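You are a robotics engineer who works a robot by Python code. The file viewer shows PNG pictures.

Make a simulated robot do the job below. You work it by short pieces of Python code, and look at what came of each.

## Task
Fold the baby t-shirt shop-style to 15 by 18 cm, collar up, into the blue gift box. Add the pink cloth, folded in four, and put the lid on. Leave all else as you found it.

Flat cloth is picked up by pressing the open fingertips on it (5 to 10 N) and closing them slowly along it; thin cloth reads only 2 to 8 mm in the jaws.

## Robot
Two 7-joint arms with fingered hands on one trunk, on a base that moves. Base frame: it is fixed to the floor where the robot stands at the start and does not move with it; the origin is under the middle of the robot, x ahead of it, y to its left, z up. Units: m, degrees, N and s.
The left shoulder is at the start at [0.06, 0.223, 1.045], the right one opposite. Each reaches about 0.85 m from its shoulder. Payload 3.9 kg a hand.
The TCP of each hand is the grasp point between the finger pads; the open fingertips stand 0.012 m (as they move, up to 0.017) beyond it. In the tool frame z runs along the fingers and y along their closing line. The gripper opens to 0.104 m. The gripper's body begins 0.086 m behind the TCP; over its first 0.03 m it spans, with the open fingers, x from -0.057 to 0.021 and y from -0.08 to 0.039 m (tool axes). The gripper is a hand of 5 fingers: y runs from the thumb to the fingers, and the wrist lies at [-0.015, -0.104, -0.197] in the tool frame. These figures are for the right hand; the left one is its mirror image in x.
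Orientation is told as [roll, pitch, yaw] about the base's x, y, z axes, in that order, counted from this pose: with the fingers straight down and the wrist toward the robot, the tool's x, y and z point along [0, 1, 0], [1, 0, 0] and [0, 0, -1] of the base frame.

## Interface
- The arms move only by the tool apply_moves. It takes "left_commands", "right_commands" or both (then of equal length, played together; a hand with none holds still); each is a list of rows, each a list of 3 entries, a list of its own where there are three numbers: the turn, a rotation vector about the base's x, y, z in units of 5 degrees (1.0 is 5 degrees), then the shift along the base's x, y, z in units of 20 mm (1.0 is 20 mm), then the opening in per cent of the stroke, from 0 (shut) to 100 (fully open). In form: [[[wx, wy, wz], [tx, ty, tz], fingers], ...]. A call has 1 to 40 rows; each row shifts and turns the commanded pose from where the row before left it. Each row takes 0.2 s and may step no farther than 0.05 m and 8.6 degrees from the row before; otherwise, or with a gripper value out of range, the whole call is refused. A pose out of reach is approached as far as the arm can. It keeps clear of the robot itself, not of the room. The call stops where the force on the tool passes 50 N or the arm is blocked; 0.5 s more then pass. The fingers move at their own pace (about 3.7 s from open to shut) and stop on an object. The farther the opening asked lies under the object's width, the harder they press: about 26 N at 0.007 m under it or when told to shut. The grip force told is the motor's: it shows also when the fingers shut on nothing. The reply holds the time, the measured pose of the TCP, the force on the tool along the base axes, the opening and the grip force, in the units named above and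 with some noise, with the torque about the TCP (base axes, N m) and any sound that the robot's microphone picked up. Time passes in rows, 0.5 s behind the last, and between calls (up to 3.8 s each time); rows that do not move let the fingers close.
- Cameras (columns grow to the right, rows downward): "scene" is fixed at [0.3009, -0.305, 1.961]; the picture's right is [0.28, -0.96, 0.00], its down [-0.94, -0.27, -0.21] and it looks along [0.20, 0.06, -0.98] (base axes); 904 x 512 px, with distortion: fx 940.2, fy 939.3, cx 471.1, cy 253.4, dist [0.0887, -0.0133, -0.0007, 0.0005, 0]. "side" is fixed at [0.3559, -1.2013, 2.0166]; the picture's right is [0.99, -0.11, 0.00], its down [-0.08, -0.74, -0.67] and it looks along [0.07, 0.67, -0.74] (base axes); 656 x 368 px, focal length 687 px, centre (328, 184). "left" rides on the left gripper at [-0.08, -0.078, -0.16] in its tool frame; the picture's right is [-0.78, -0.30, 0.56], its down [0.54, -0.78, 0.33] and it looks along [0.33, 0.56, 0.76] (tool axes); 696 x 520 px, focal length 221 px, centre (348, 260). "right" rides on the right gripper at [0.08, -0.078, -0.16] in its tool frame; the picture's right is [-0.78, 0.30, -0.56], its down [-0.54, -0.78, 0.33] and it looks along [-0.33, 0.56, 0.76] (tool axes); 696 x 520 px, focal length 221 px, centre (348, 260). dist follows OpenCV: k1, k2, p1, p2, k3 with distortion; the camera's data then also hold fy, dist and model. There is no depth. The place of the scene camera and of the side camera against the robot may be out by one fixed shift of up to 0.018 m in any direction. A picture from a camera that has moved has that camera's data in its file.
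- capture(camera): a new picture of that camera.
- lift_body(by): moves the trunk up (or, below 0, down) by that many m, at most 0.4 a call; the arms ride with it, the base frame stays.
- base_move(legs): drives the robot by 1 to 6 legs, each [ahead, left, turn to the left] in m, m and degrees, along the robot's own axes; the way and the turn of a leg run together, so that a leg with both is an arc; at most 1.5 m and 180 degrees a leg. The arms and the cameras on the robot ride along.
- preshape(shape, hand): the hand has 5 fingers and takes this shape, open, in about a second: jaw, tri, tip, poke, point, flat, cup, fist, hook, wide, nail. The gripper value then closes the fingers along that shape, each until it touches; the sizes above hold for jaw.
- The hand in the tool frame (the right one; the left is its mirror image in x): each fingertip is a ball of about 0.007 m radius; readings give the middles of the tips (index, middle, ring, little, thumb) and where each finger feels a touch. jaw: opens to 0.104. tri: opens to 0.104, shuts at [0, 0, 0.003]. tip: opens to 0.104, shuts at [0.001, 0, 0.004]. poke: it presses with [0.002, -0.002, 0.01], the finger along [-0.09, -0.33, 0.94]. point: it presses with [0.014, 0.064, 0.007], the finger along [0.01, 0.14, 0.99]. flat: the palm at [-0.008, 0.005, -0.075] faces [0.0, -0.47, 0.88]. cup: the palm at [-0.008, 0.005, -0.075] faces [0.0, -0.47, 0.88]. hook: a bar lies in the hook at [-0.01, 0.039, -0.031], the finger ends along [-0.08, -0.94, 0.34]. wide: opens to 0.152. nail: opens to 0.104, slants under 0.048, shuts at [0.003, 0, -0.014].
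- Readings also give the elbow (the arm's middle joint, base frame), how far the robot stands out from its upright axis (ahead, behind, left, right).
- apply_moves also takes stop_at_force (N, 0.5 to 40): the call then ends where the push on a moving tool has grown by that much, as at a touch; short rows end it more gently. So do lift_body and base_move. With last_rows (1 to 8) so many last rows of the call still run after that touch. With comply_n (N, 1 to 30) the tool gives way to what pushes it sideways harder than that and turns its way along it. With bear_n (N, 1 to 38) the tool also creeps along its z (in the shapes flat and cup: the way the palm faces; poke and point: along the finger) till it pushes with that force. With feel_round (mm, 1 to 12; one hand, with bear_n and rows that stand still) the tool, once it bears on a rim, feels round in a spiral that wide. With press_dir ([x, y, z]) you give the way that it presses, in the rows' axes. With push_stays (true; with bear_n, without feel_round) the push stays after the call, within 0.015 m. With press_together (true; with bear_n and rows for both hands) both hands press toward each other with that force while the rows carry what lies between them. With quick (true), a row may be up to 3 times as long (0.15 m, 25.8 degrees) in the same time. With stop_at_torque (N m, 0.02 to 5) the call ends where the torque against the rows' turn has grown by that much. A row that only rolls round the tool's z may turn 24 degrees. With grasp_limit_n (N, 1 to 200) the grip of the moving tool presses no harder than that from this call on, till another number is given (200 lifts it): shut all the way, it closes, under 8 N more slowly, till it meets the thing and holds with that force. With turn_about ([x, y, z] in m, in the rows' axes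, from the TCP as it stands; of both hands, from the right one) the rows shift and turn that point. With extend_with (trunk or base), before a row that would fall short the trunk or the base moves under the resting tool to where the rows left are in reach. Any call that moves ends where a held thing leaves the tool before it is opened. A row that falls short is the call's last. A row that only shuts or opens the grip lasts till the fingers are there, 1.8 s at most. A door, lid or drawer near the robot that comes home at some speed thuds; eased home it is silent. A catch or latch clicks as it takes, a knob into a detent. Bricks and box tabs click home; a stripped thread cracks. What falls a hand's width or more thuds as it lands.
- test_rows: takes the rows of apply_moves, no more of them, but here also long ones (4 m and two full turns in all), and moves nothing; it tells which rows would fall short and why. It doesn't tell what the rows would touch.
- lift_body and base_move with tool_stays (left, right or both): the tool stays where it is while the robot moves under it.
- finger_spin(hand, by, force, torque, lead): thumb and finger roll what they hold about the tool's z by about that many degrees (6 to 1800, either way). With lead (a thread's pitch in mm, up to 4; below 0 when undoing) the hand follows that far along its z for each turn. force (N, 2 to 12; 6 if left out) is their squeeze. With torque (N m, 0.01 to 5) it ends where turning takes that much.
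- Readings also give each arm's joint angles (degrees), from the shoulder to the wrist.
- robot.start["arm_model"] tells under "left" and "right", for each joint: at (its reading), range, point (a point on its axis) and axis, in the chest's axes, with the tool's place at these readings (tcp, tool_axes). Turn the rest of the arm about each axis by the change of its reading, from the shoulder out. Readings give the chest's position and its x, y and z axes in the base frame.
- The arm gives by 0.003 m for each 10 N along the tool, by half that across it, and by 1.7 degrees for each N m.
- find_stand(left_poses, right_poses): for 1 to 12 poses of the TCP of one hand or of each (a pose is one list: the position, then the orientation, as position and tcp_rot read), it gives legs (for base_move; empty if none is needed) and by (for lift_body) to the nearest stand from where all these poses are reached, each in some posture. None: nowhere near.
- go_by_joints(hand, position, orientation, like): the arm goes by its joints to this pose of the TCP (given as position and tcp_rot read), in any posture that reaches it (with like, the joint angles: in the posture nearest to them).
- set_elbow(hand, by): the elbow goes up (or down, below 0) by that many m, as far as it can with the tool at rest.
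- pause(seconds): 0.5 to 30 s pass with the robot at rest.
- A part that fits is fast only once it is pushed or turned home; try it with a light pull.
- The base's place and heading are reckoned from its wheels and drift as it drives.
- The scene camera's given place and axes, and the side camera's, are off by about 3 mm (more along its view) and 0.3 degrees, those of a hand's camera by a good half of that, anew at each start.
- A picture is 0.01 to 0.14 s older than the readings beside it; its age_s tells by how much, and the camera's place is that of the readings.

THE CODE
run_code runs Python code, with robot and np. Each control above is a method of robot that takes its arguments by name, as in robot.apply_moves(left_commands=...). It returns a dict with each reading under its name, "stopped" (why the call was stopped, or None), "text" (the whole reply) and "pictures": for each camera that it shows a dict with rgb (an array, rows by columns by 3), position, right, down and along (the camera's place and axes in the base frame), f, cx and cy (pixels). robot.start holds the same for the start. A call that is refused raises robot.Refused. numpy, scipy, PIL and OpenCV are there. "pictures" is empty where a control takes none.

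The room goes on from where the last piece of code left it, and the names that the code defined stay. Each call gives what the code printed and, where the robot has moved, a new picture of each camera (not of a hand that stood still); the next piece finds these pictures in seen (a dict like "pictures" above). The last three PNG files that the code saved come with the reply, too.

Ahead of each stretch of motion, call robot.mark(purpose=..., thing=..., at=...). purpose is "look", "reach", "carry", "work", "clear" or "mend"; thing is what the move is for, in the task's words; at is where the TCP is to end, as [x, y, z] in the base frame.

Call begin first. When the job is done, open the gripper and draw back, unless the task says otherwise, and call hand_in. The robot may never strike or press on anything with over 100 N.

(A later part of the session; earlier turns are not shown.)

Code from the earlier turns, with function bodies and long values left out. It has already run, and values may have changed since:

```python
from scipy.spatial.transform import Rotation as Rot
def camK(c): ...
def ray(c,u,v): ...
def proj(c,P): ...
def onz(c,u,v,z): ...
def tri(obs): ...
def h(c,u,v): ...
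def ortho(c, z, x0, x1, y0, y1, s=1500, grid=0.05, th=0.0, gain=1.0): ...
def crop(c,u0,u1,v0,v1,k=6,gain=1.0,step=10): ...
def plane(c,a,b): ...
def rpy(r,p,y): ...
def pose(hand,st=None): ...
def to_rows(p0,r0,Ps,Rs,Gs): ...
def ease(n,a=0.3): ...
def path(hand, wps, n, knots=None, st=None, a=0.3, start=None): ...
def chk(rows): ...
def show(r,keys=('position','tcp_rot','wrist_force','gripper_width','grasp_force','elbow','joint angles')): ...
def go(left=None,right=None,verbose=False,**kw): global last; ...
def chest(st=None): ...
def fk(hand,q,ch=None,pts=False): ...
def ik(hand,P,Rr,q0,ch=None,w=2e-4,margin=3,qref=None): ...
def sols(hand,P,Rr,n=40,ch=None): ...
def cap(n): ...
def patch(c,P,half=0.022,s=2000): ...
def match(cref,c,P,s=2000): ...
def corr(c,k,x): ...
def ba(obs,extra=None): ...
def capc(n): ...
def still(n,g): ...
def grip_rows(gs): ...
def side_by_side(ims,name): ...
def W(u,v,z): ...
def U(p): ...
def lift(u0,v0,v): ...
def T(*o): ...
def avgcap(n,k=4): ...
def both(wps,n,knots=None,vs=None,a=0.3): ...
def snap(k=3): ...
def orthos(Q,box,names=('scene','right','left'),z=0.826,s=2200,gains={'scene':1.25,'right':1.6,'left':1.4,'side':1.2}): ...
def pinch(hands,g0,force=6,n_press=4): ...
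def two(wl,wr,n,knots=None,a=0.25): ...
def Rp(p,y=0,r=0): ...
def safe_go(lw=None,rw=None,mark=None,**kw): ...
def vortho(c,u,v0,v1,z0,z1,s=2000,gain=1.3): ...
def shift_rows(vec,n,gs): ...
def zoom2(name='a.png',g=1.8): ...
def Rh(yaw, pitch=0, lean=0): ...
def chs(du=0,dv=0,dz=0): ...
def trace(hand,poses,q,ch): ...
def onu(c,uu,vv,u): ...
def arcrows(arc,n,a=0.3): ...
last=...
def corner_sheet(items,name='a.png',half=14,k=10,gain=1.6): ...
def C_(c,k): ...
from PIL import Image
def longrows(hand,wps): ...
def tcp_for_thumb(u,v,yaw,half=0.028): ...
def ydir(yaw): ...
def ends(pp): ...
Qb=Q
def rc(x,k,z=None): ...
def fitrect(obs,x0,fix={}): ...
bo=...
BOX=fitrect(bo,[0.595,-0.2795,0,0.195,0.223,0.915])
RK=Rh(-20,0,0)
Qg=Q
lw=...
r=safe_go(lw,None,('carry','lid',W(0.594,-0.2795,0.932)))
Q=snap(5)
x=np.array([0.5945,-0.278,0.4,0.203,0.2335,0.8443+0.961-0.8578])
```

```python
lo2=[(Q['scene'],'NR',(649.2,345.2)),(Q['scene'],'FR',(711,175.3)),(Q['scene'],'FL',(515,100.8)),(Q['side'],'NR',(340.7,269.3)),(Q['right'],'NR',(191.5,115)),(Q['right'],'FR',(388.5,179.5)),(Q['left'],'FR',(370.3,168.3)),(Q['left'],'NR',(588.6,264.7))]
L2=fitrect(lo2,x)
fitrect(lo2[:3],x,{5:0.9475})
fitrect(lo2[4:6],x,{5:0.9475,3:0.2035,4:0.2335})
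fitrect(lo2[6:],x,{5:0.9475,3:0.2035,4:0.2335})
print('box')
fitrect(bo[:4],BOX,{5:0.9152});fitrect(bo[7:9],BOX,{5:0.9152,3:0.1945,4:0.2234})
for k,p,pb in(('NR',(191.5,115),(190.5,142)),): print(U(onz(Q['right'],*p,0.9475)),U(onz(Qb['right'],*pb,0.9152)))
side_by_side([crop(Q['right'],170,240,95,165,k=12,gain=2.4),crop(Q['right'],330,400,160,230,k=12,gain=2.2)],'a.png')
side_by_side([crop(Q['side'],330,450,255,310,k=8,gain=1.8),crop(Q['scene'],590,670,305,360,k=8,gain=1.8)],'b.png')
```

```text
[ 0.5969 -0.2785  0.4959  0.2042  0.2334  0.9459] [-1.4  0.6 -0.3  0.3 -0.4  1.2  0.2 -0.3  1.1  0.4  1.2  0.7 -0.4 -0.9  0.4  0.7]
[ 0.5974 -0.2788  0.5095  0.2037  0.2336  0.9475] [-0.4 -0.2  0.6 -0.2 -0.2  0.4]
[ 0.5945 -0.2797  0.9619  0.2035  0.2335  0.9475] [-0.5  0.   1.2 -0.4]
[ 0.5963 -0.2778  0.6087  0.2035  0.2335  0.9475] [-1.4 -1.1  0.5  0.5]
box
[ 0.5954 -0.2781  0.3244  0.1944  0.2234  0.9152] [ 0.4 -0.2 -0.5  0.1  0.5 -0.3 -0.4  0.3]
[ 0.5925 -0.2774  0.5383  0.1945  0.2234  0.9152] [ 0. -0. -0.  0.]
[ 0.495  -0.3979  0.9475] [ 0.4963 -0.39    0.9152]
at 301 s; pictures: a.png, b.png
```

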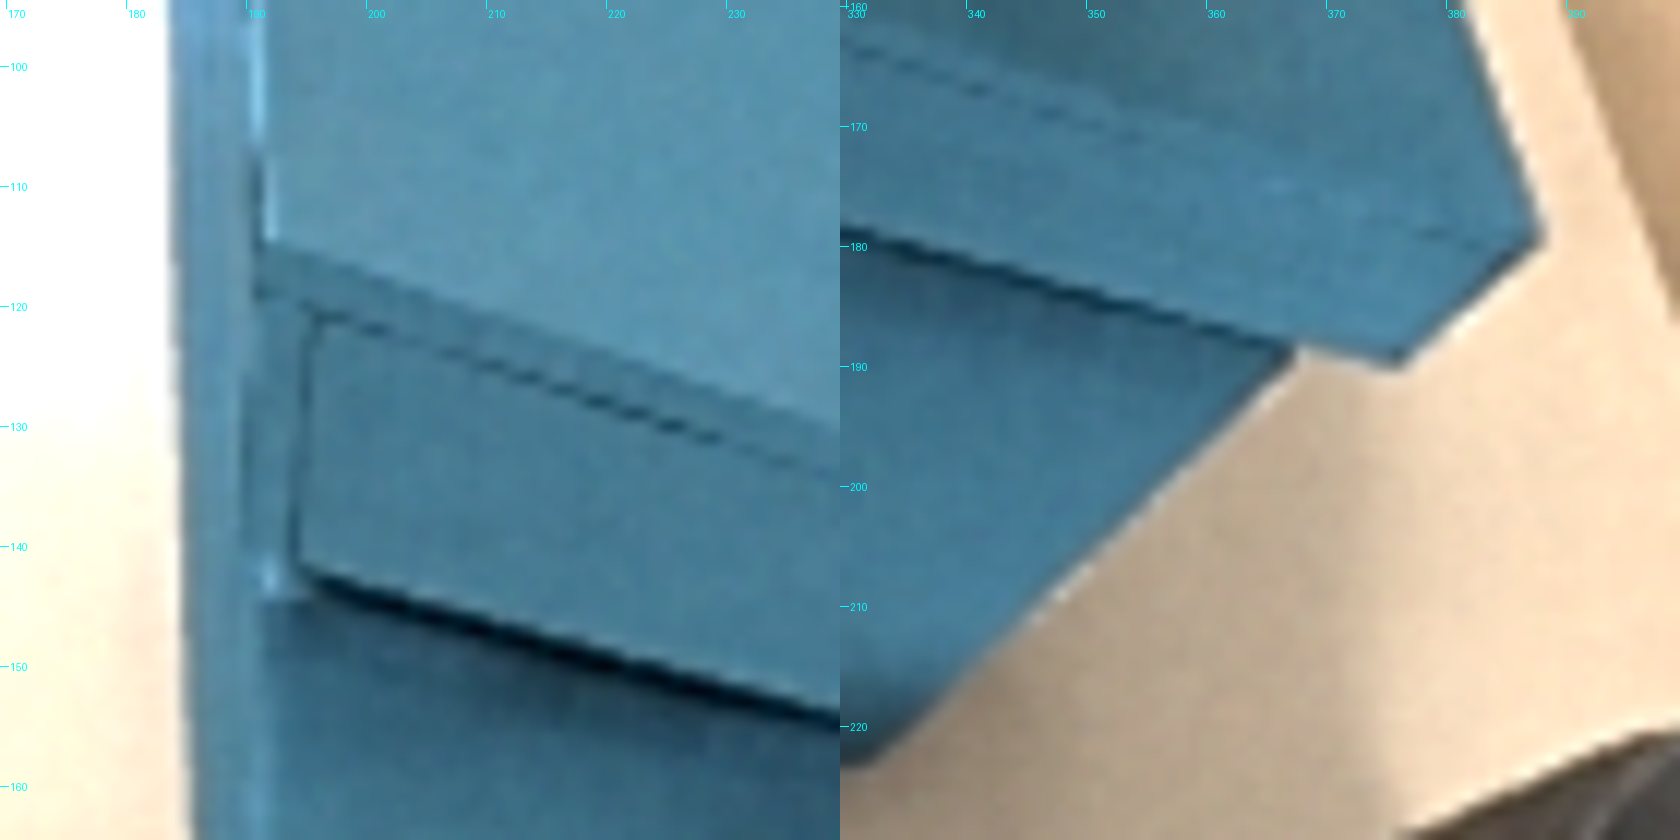

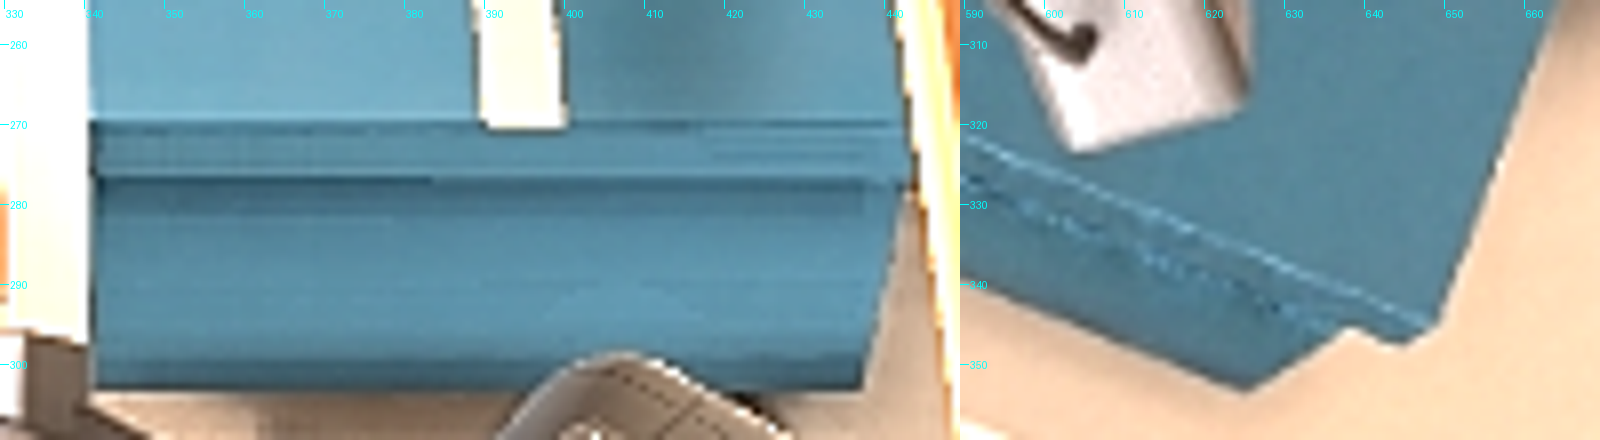

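```python
a=U(last['left_position']);p0,r0=pose('left')
Rn=Rot.from_euler('z',-0.2,degrees=True)*r0
tu,tv=a[0]-0.0021,a[1]+0.0009
PP=[W(a[0]-0.0012,a[1]+0.0005,a[2]-0.001),W(tu,tv,a[2]-0.003)]+[W(tu,tv,z) for z in(0.956,0.953,0.950,0.946,0.942,0.938,0.935,0.933,0.931,0.929)]
lw=to_rows(p0,r0,PP,[Rn]*len(PP),[20]*len(PP))
robot.mark(purpose='carry',thing='lid',at=list(map(float,W(tu,tv,0.932))))
r=go(left=lw,stop_at_force=2.2,verbose=True)
print(U(last['left_position']))
Q=snap(4)
side_by_side([crop(Q['right'],170,240,105,175,k=12,gain=2.4),crop(Q['right'],320,390,170,240,k=12,gain=2.2)],'a.png')
side_by_side([crop(Q['side'],330,450,255,310,k=8,gain=1.8),crop(Q['scene'],590,670,305,360,k=8,gain=1.8)],'b.png')
```

```text
time_s: 304.1
left_position: [0.5566, -0.3421, 0.9328]
left_tcp_rot: [-0.1, 0.1, -26.6]
left_wrist_force: [0.3, 0.1, 0.7]
left_torque: [-0.05, 0.09, -0.06]
left_gripper_width: 0.0319
left_grasp_force: 22.6
left_shape: jaw
left_fingertips: [[-0.0064, 0.0255, 0.0038], [0.011, 0.024, 0.0039], [0.0278, 0.0203, 0.0003], [0.0432, 0.0228, -0.0124], [-0.0017, -0.0228, 0.0032]]
left_touch: [[-0.0053, 0.0205, 0.0036], [0.008, 0.0205, 0.0037], -, -, [-0.0014, -0.0183, 0.0044]]
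left_joint angles: [107.6, 45.5, -82.8, 119.6, 73.3, -73.6, 50.4]
left_elbow: [0.371, 0.002, 1.084]
right_position: [0.5373, -0.5983, 0.9246]
right_tcp_rot: [0.0, -3.1, 48.7]
right_wrist_force: [0.2, 0.0, 0.3]
right_torque: [-0.01, 0.04, 0.02]
right_gripper_width: 0.0432
right_grasp_force: 0.1
right_shape: jaw
right_fingertips: [[0.0059, 0.0283, 0.0044], [-0.0106, 0.0289, 0.0039], [-0.028, 0.0288, 0.0009], [-0.0434, 0.031, -0.0119], [-0.0004, -0.0286, 0.0021]]
right_joint angles: [90.9, 60.0, -65.3, 121.4, 86.1, -67.5, 13.4]
right_elbow: [0.316, -0.939, 1.028]
left joints allow a turn about the tool's z of: [200.0, -160.0]
trunk travel left (down, up): [-0.173, 0.219]
robot x, y, heading: [0.0707, -0.4377, 0.7]
stands out: [0.55, 0.42, 0.51, 0.57]
chest position: [0.0959, -0.4432, 1.0541]
chest axes: [[0.9851, 0.0073, -0.172], [-0.0074, 1.0, 0.0005], [0.172, 0.0008, 0.9851]]
stopped in row 12 (left hand): the force on the tool changed by as much as was asked; the commanded pose now lies on the row's line, as far along as the tool got
[ 0.5913 -0.2779  0.9328]
at 304 s; pictures: scene, left, side, a.png, b.png
```

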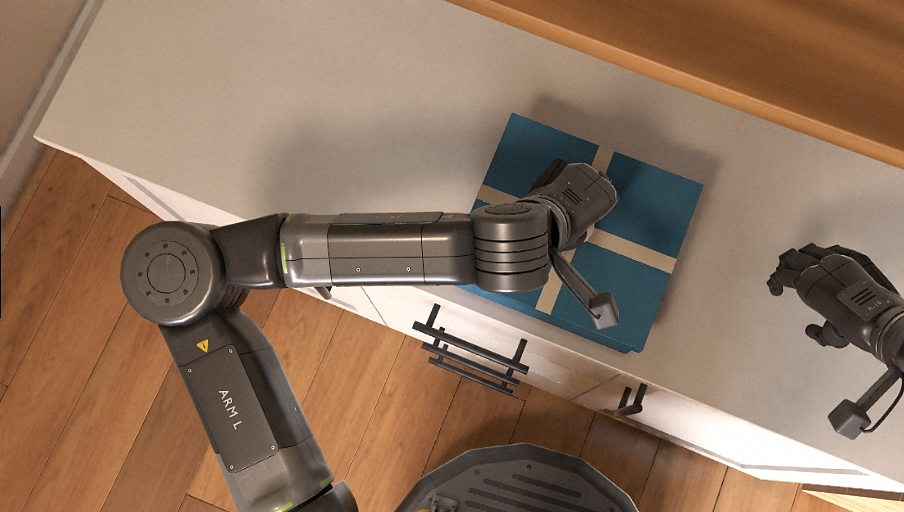

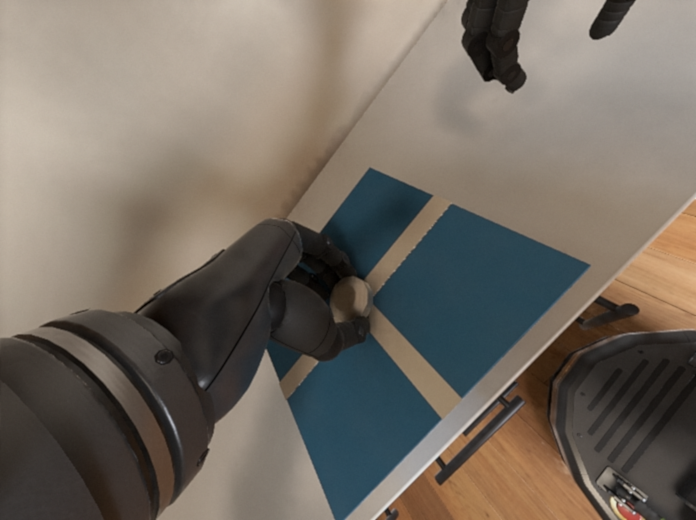

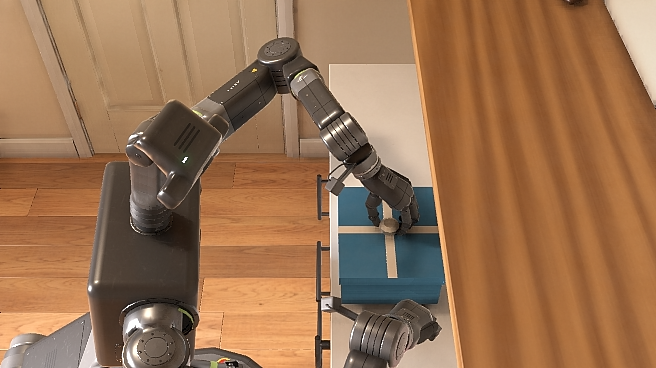

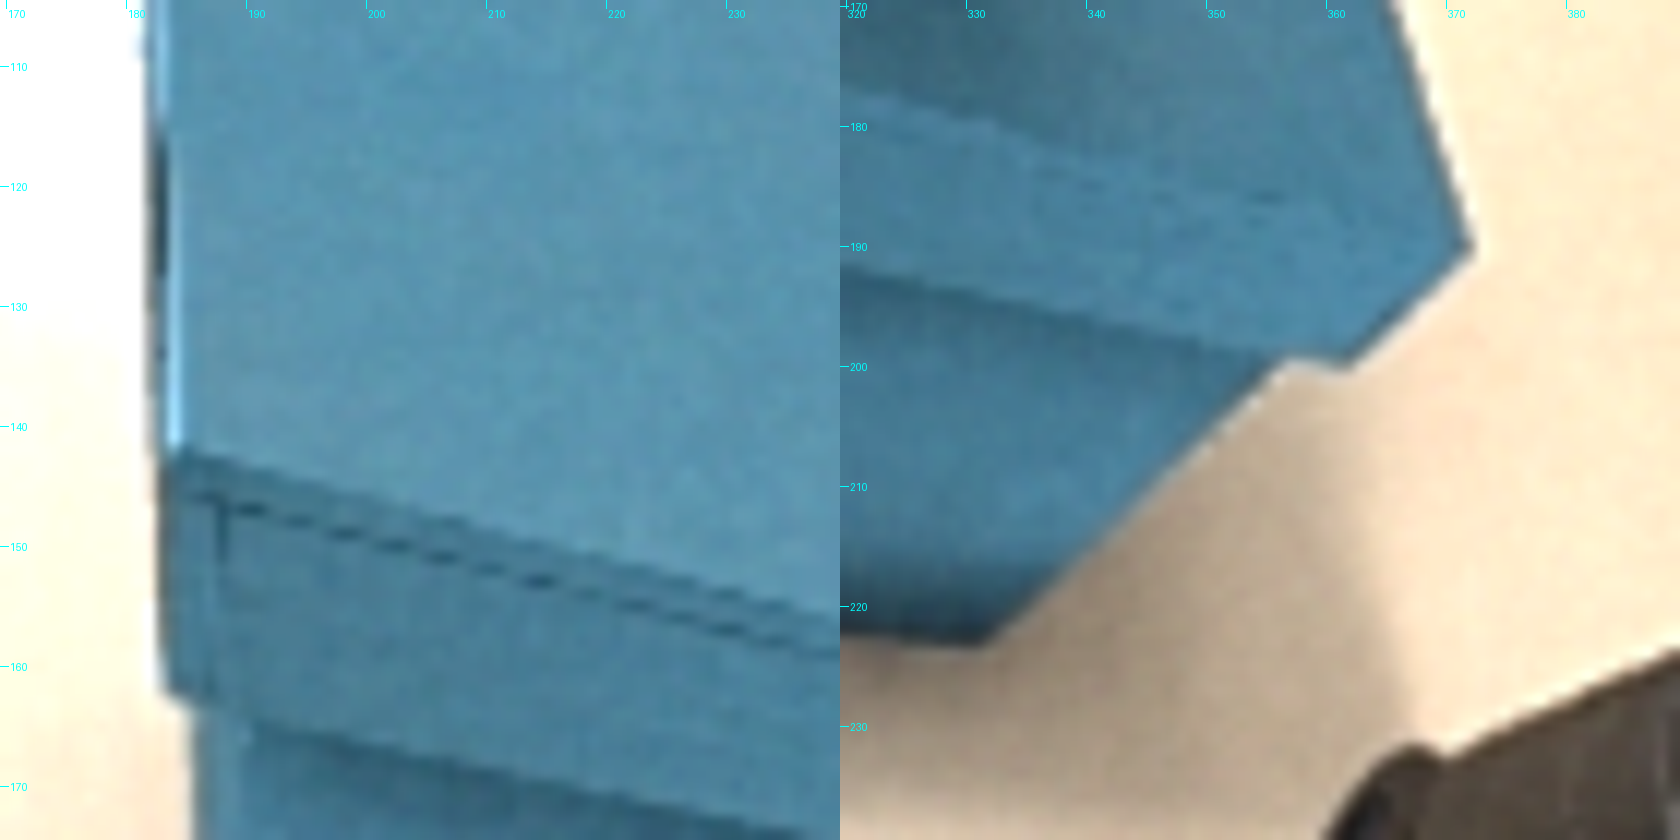

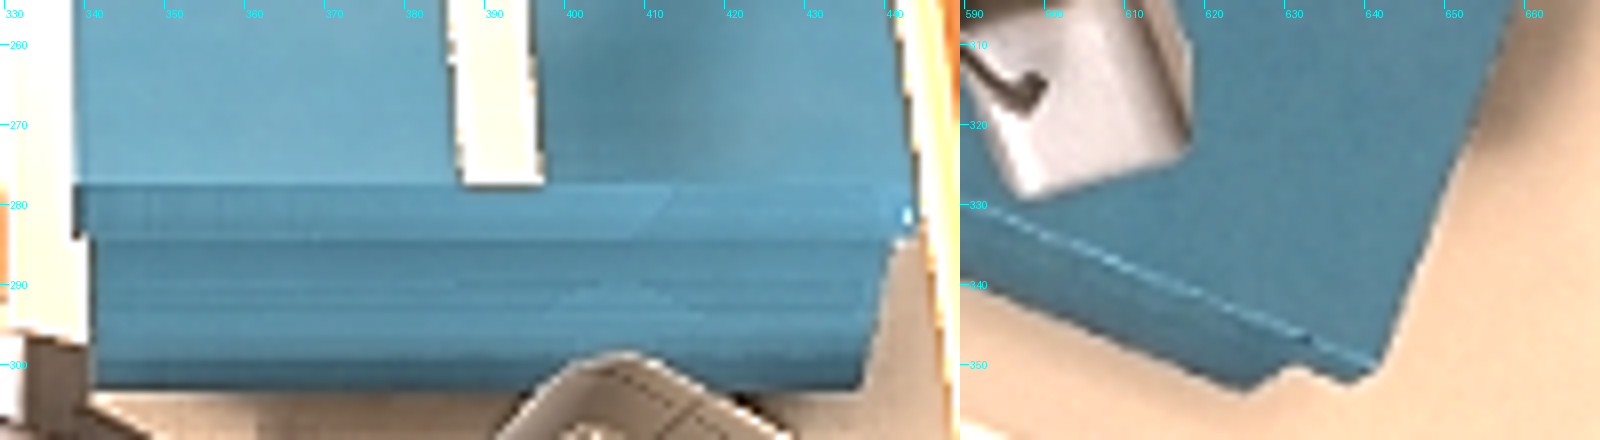

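```python
robot.mark(purpose='work',thing='lid',at=list(map(float,W(0.5913,-0.2779,0.931))))
r=go(left=still(6,20),bear_n=13,verbose=True)
print(U(last['left_position']))
Q=snap(4)
side_by_side([crop(Q['right'],170,240,105,175,k=12,gain=2.4),crop(Q['right'],320,390,170,240,k=12,gain=2.2)],'a.png')
```

```text
time_s: 305.6
left_position: [0.5571, -0.343, 0.9311]
left_tcp_rot: [-0.1, -0.4, -26.6]
left_wrist_force: [-1.0, 1.6, 11.6]
left_mean force: [-0.39, 1.02, 9.35]
left_torque: [-0.05, 0.1, -0.06]
left_gripper_width: 0.0321
left_grasp_force: 22.1
left_shape: jaw
left_fingertips: [[-0.0064, 0.0255, 0.0038], [0.011, 0.024, 0.0039], [0.0278, 0.0203, 0.0003], [0.0432, 0.0228, -0.0124], [-0.0017, -0.0228, 0.0032]]
left_touch: [[-0.0057, 0.021, 0.0038], [0.0099, 0.0194, 0.0035], -, -, [-0.0004, -0.0183, 0.0027]]
left_joint angles: [107.2, 45.4, -82.8, 119.6, 72.5, -73.3, 50.5]
left_elbow: [0.372, 0.002, 1.082]
right_position: [0.5369, -0.5982, 0.9245]
right_tcp_rot: [0.0, -3.2, 48.7]
right_wrist_force: [0.3, 0.0, 0.0]
right_mean force: [0.21, -0.01, 0.15]
right_torque: [0.0, 0.04, 0.03]
right_gripper_width: 0.0432
right_grasp_force: 0.0
right_shape: jaw
right_fingertips: [[0.0059, 0.0283, 0.0044], [-0.0106, 0.0289, 0.0039], [-0.028, 0.0288, 0.0009], [-0.0434, 0.031, -0.0119], [-0.0004, -0.0286, 0.0021]]
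right_joint angles: [90.8, 60.0, -65.4, 121.2, 86.1, -67.5, 13.3]
right_elbow: [0.316, -0.939, 1.028]
left joints allow a turn about the tool's z of: [200.0, -160.0]
trunk travel left (down, up): [-0.173, 0.219]
robot x, y, heading: [0.0707, -0.4377, 0.7]
stands out: [0.55, 0.42, 0.51, 0.57]
chest position: [0.0946, -0.4432, 1.0542]
chest axes: [[0.9853, 0.0074, -0.1707], [-0.0074, 1.0, 0.0005], [0.1707, 0.0008, 0.9853]]
[ 0.5919 -0.2788  0.9311]
at 306 s; pictures: scene, side, a.png
```

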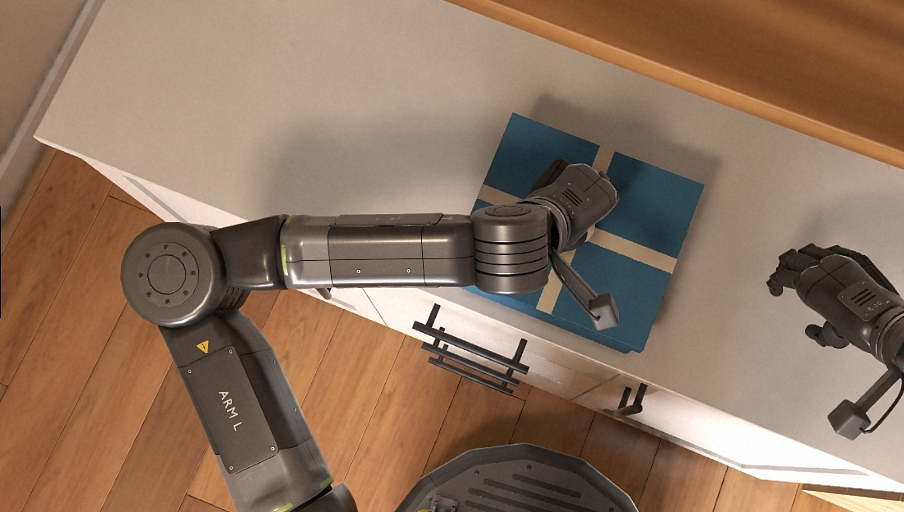

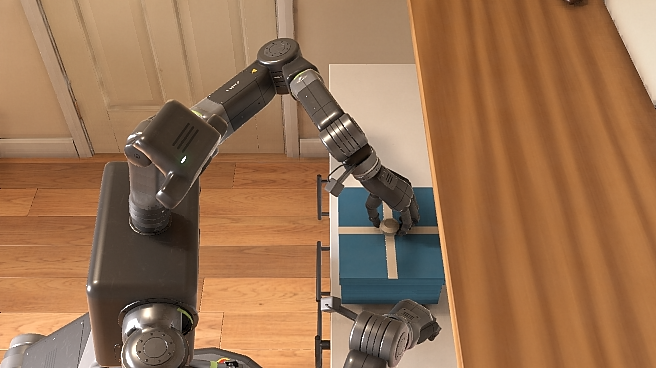

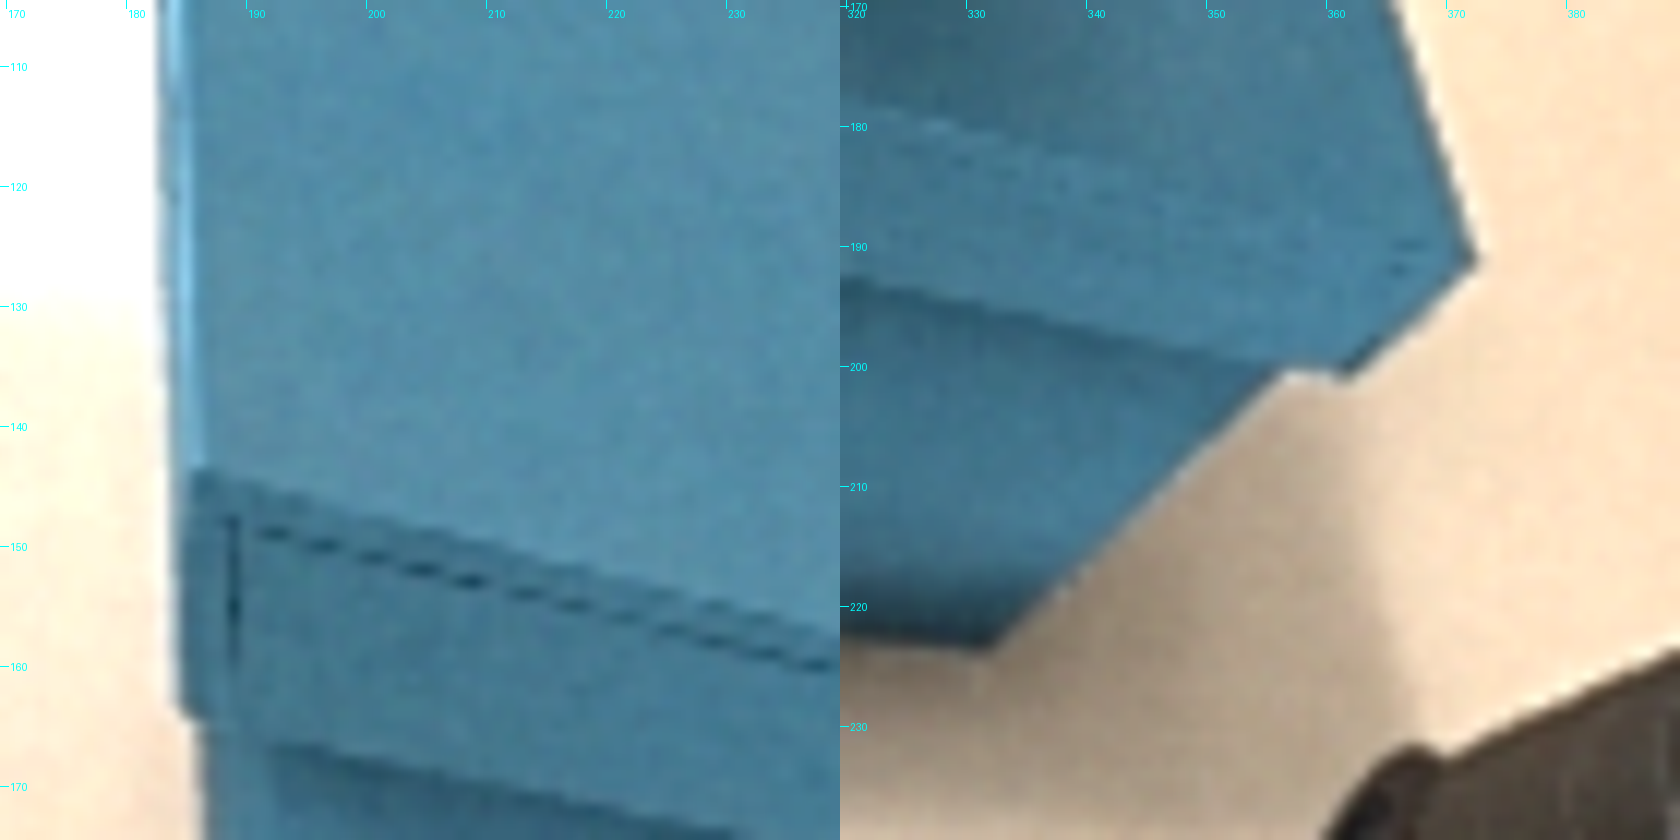

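```python
a=U(last['left_position'])
lw=path('left',[(W(a[0],a[1],0.9345),None,34),(W(a[0],a[1],0.937),None,54),(W(a[0]-0.004,a[1]+0.006,0.975),None,68),(W(0.565,-0.17,1.005),Rh(-26,-3,1),80),(W(0.545,-0.04,1.005),Rh(-32,-5,2),85)],22,knots=[0,0.1,0.3,0.52,0.76,1],a=0.15)
print(chk(lw))
r=safe_go(lw,None,('clear','lid',W(0.545,-0.04,1.005)))
Q=snap(5)
x=np.array([0.5952,-0.2785,0.4,0.2037,0.2335,0.918])
corner_sheet([(Q['scene'],rc(x,k)) for k in('NL','NR','FR','FL')]+[(Q['side'],rc(x,k)) for k in('NL','NR')]+[(Q['left'],rc(x,k)) for k in('NL','NR','FR','FL')]+[(Q['right'],rc(x,k)) for k in('NR','FR')],name='a.png',half=10,k=14,gain=1.6)
side_by_side([crop(Q['left'],330,630,0,300,k=3,gain=1.5),crop(Q['right'],140,440,0,300,k=3,gain=1.8)],'b.png')
```

```text
(np.float64(0.0307), np.float64(2.0))
t 311.4 stopped None
  left {'position': [0.5368, -0.1011, 0.9978], 'tcp_rot': [1.1, -6.5, -38.7], 'wrist_force': [-0.1, 0.4, 0.2], 'gripper_width': 0.0869, 'grasp_force': 0.1, 'elbow': [0.193, 0.103, 1.06], 'joint angles': [103.8, 81.9, -68.9, 109.3, 105.5, -70.3, -9.8]}
  right {'position': [0.5374, -0.5973, 0.9248], 'tcp_rot': [0.0, -3.1, 48.7], 'wrist_force': [0.4, 0.1, 0.4], 'gripper_width': 0.0432, 'grasp_force': 0.0, 'elbow': [0.316, -0.939, 1.029], 'joint angles': [90.8, 60.0, -65.4, 121.2, 86.0, -67.5, 13.3]}
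at 311 s; pictures: scene, left, side, a.png, b.png
```

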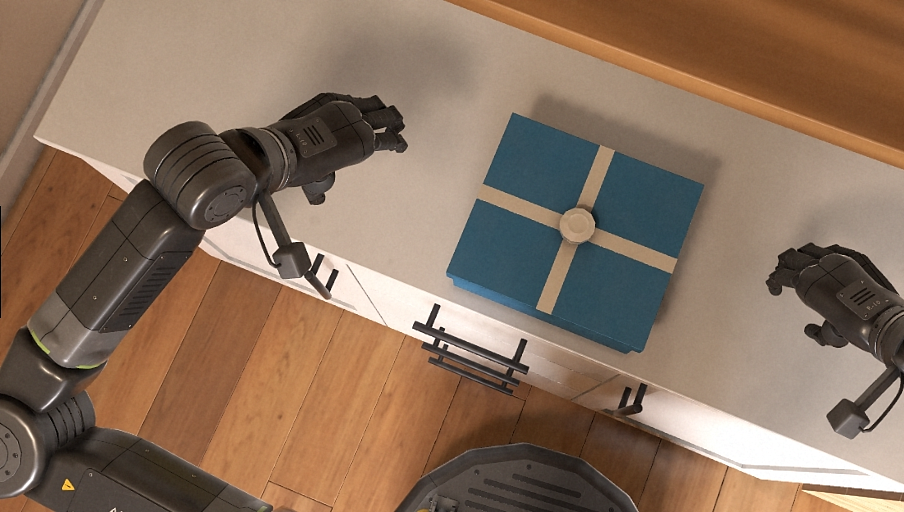

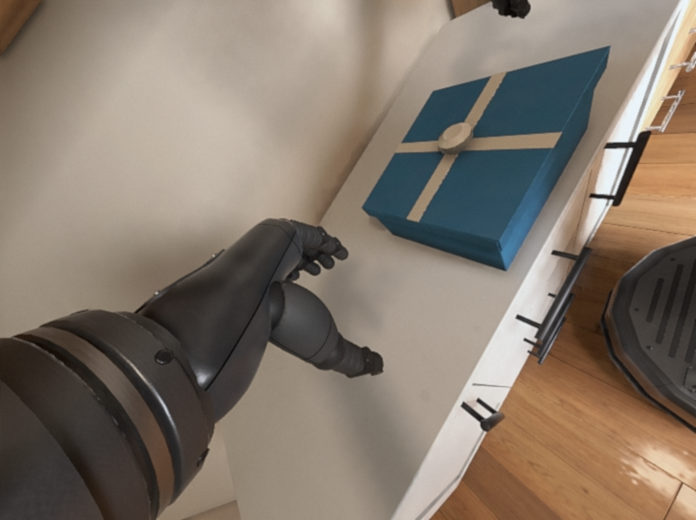

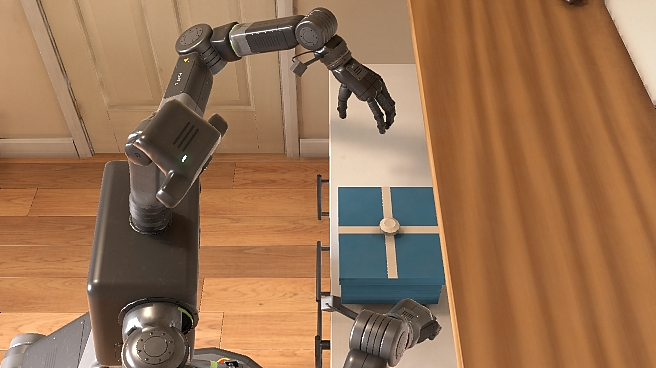

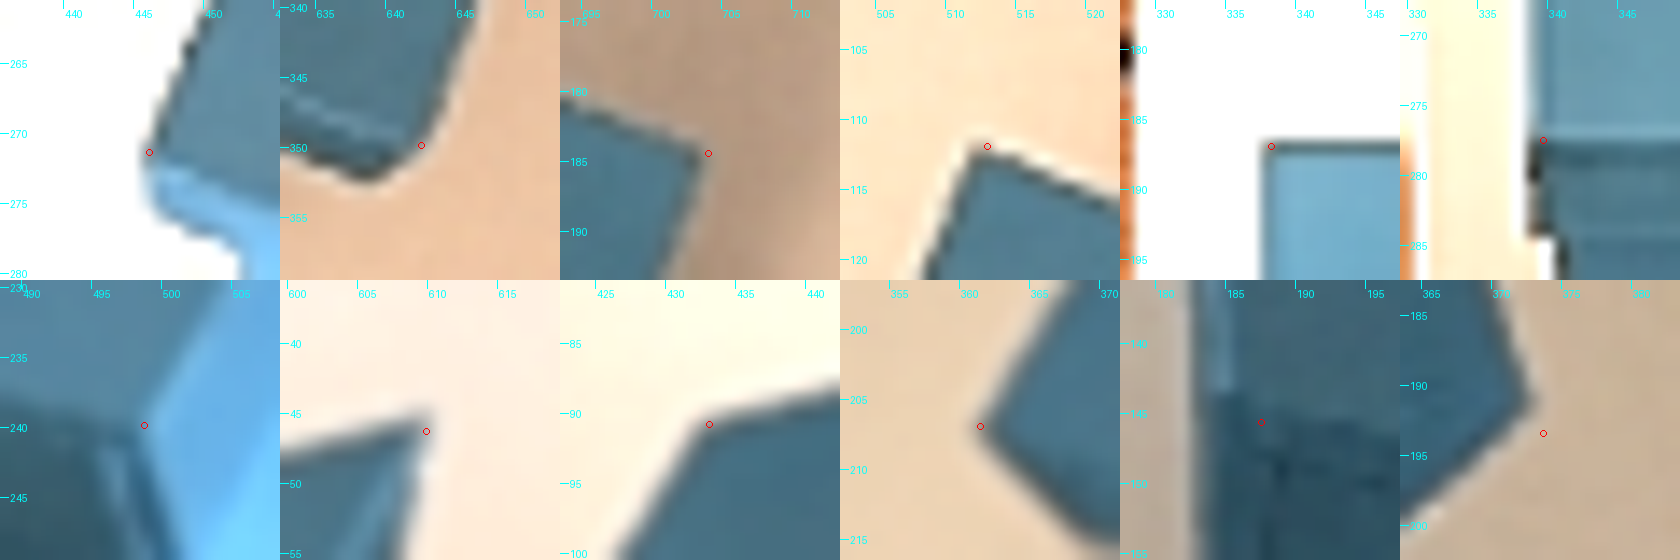

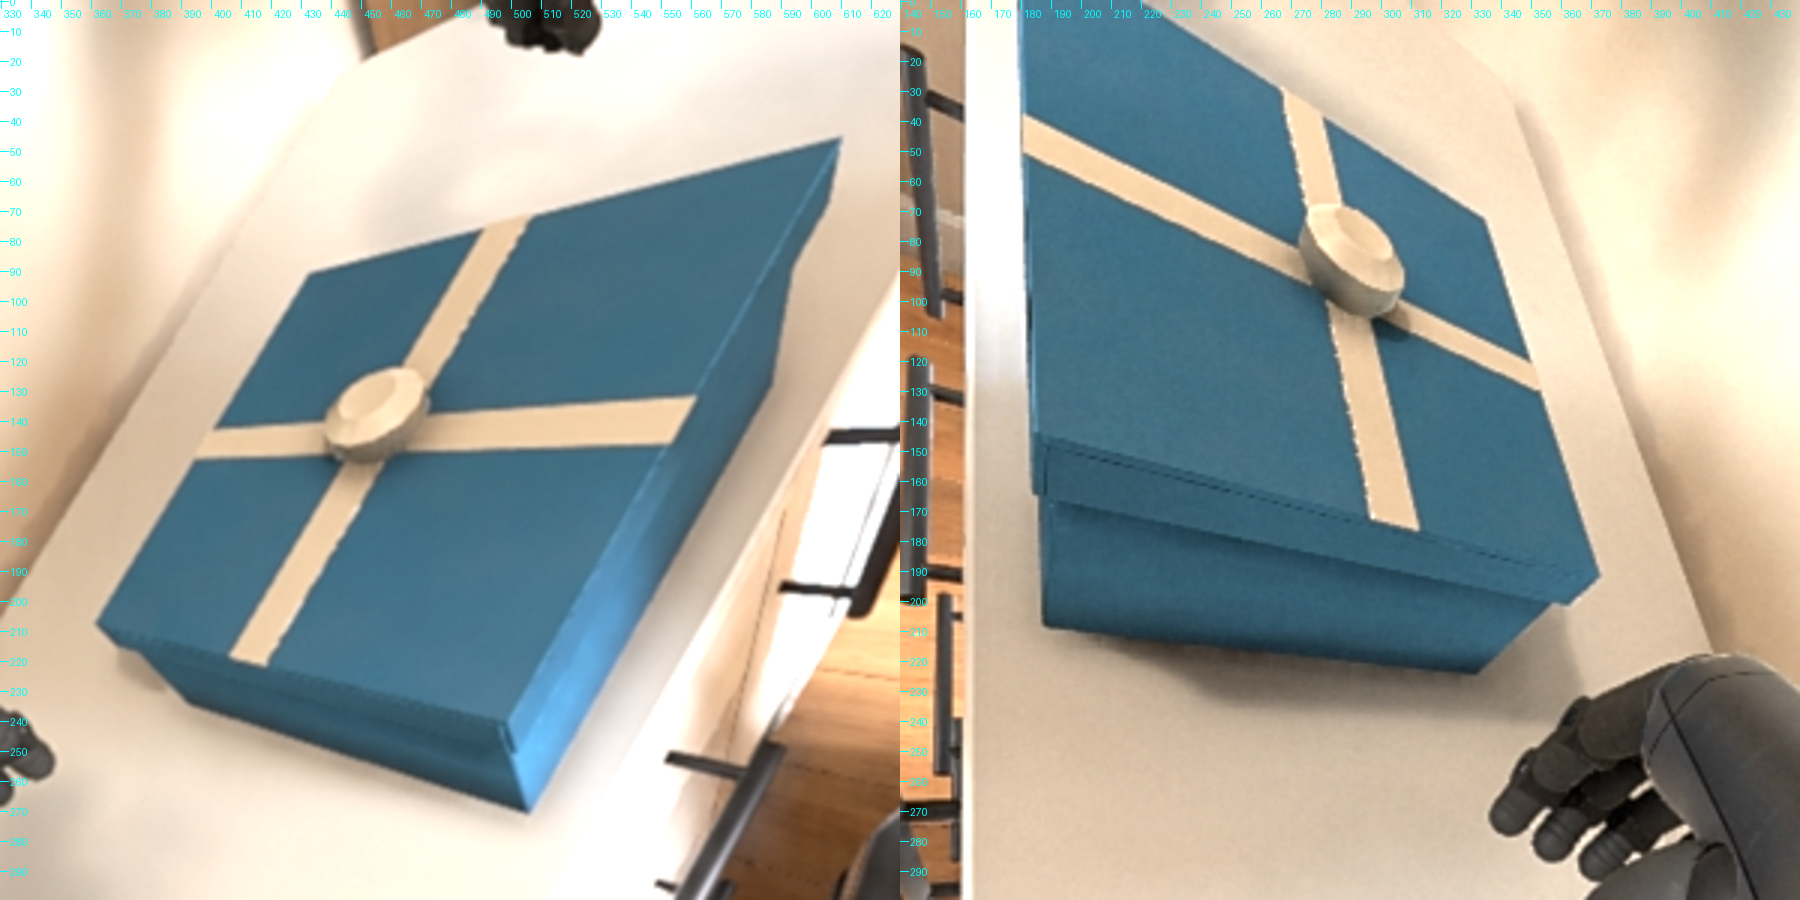

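Request:
hand_in()

```text
Handed in.
```

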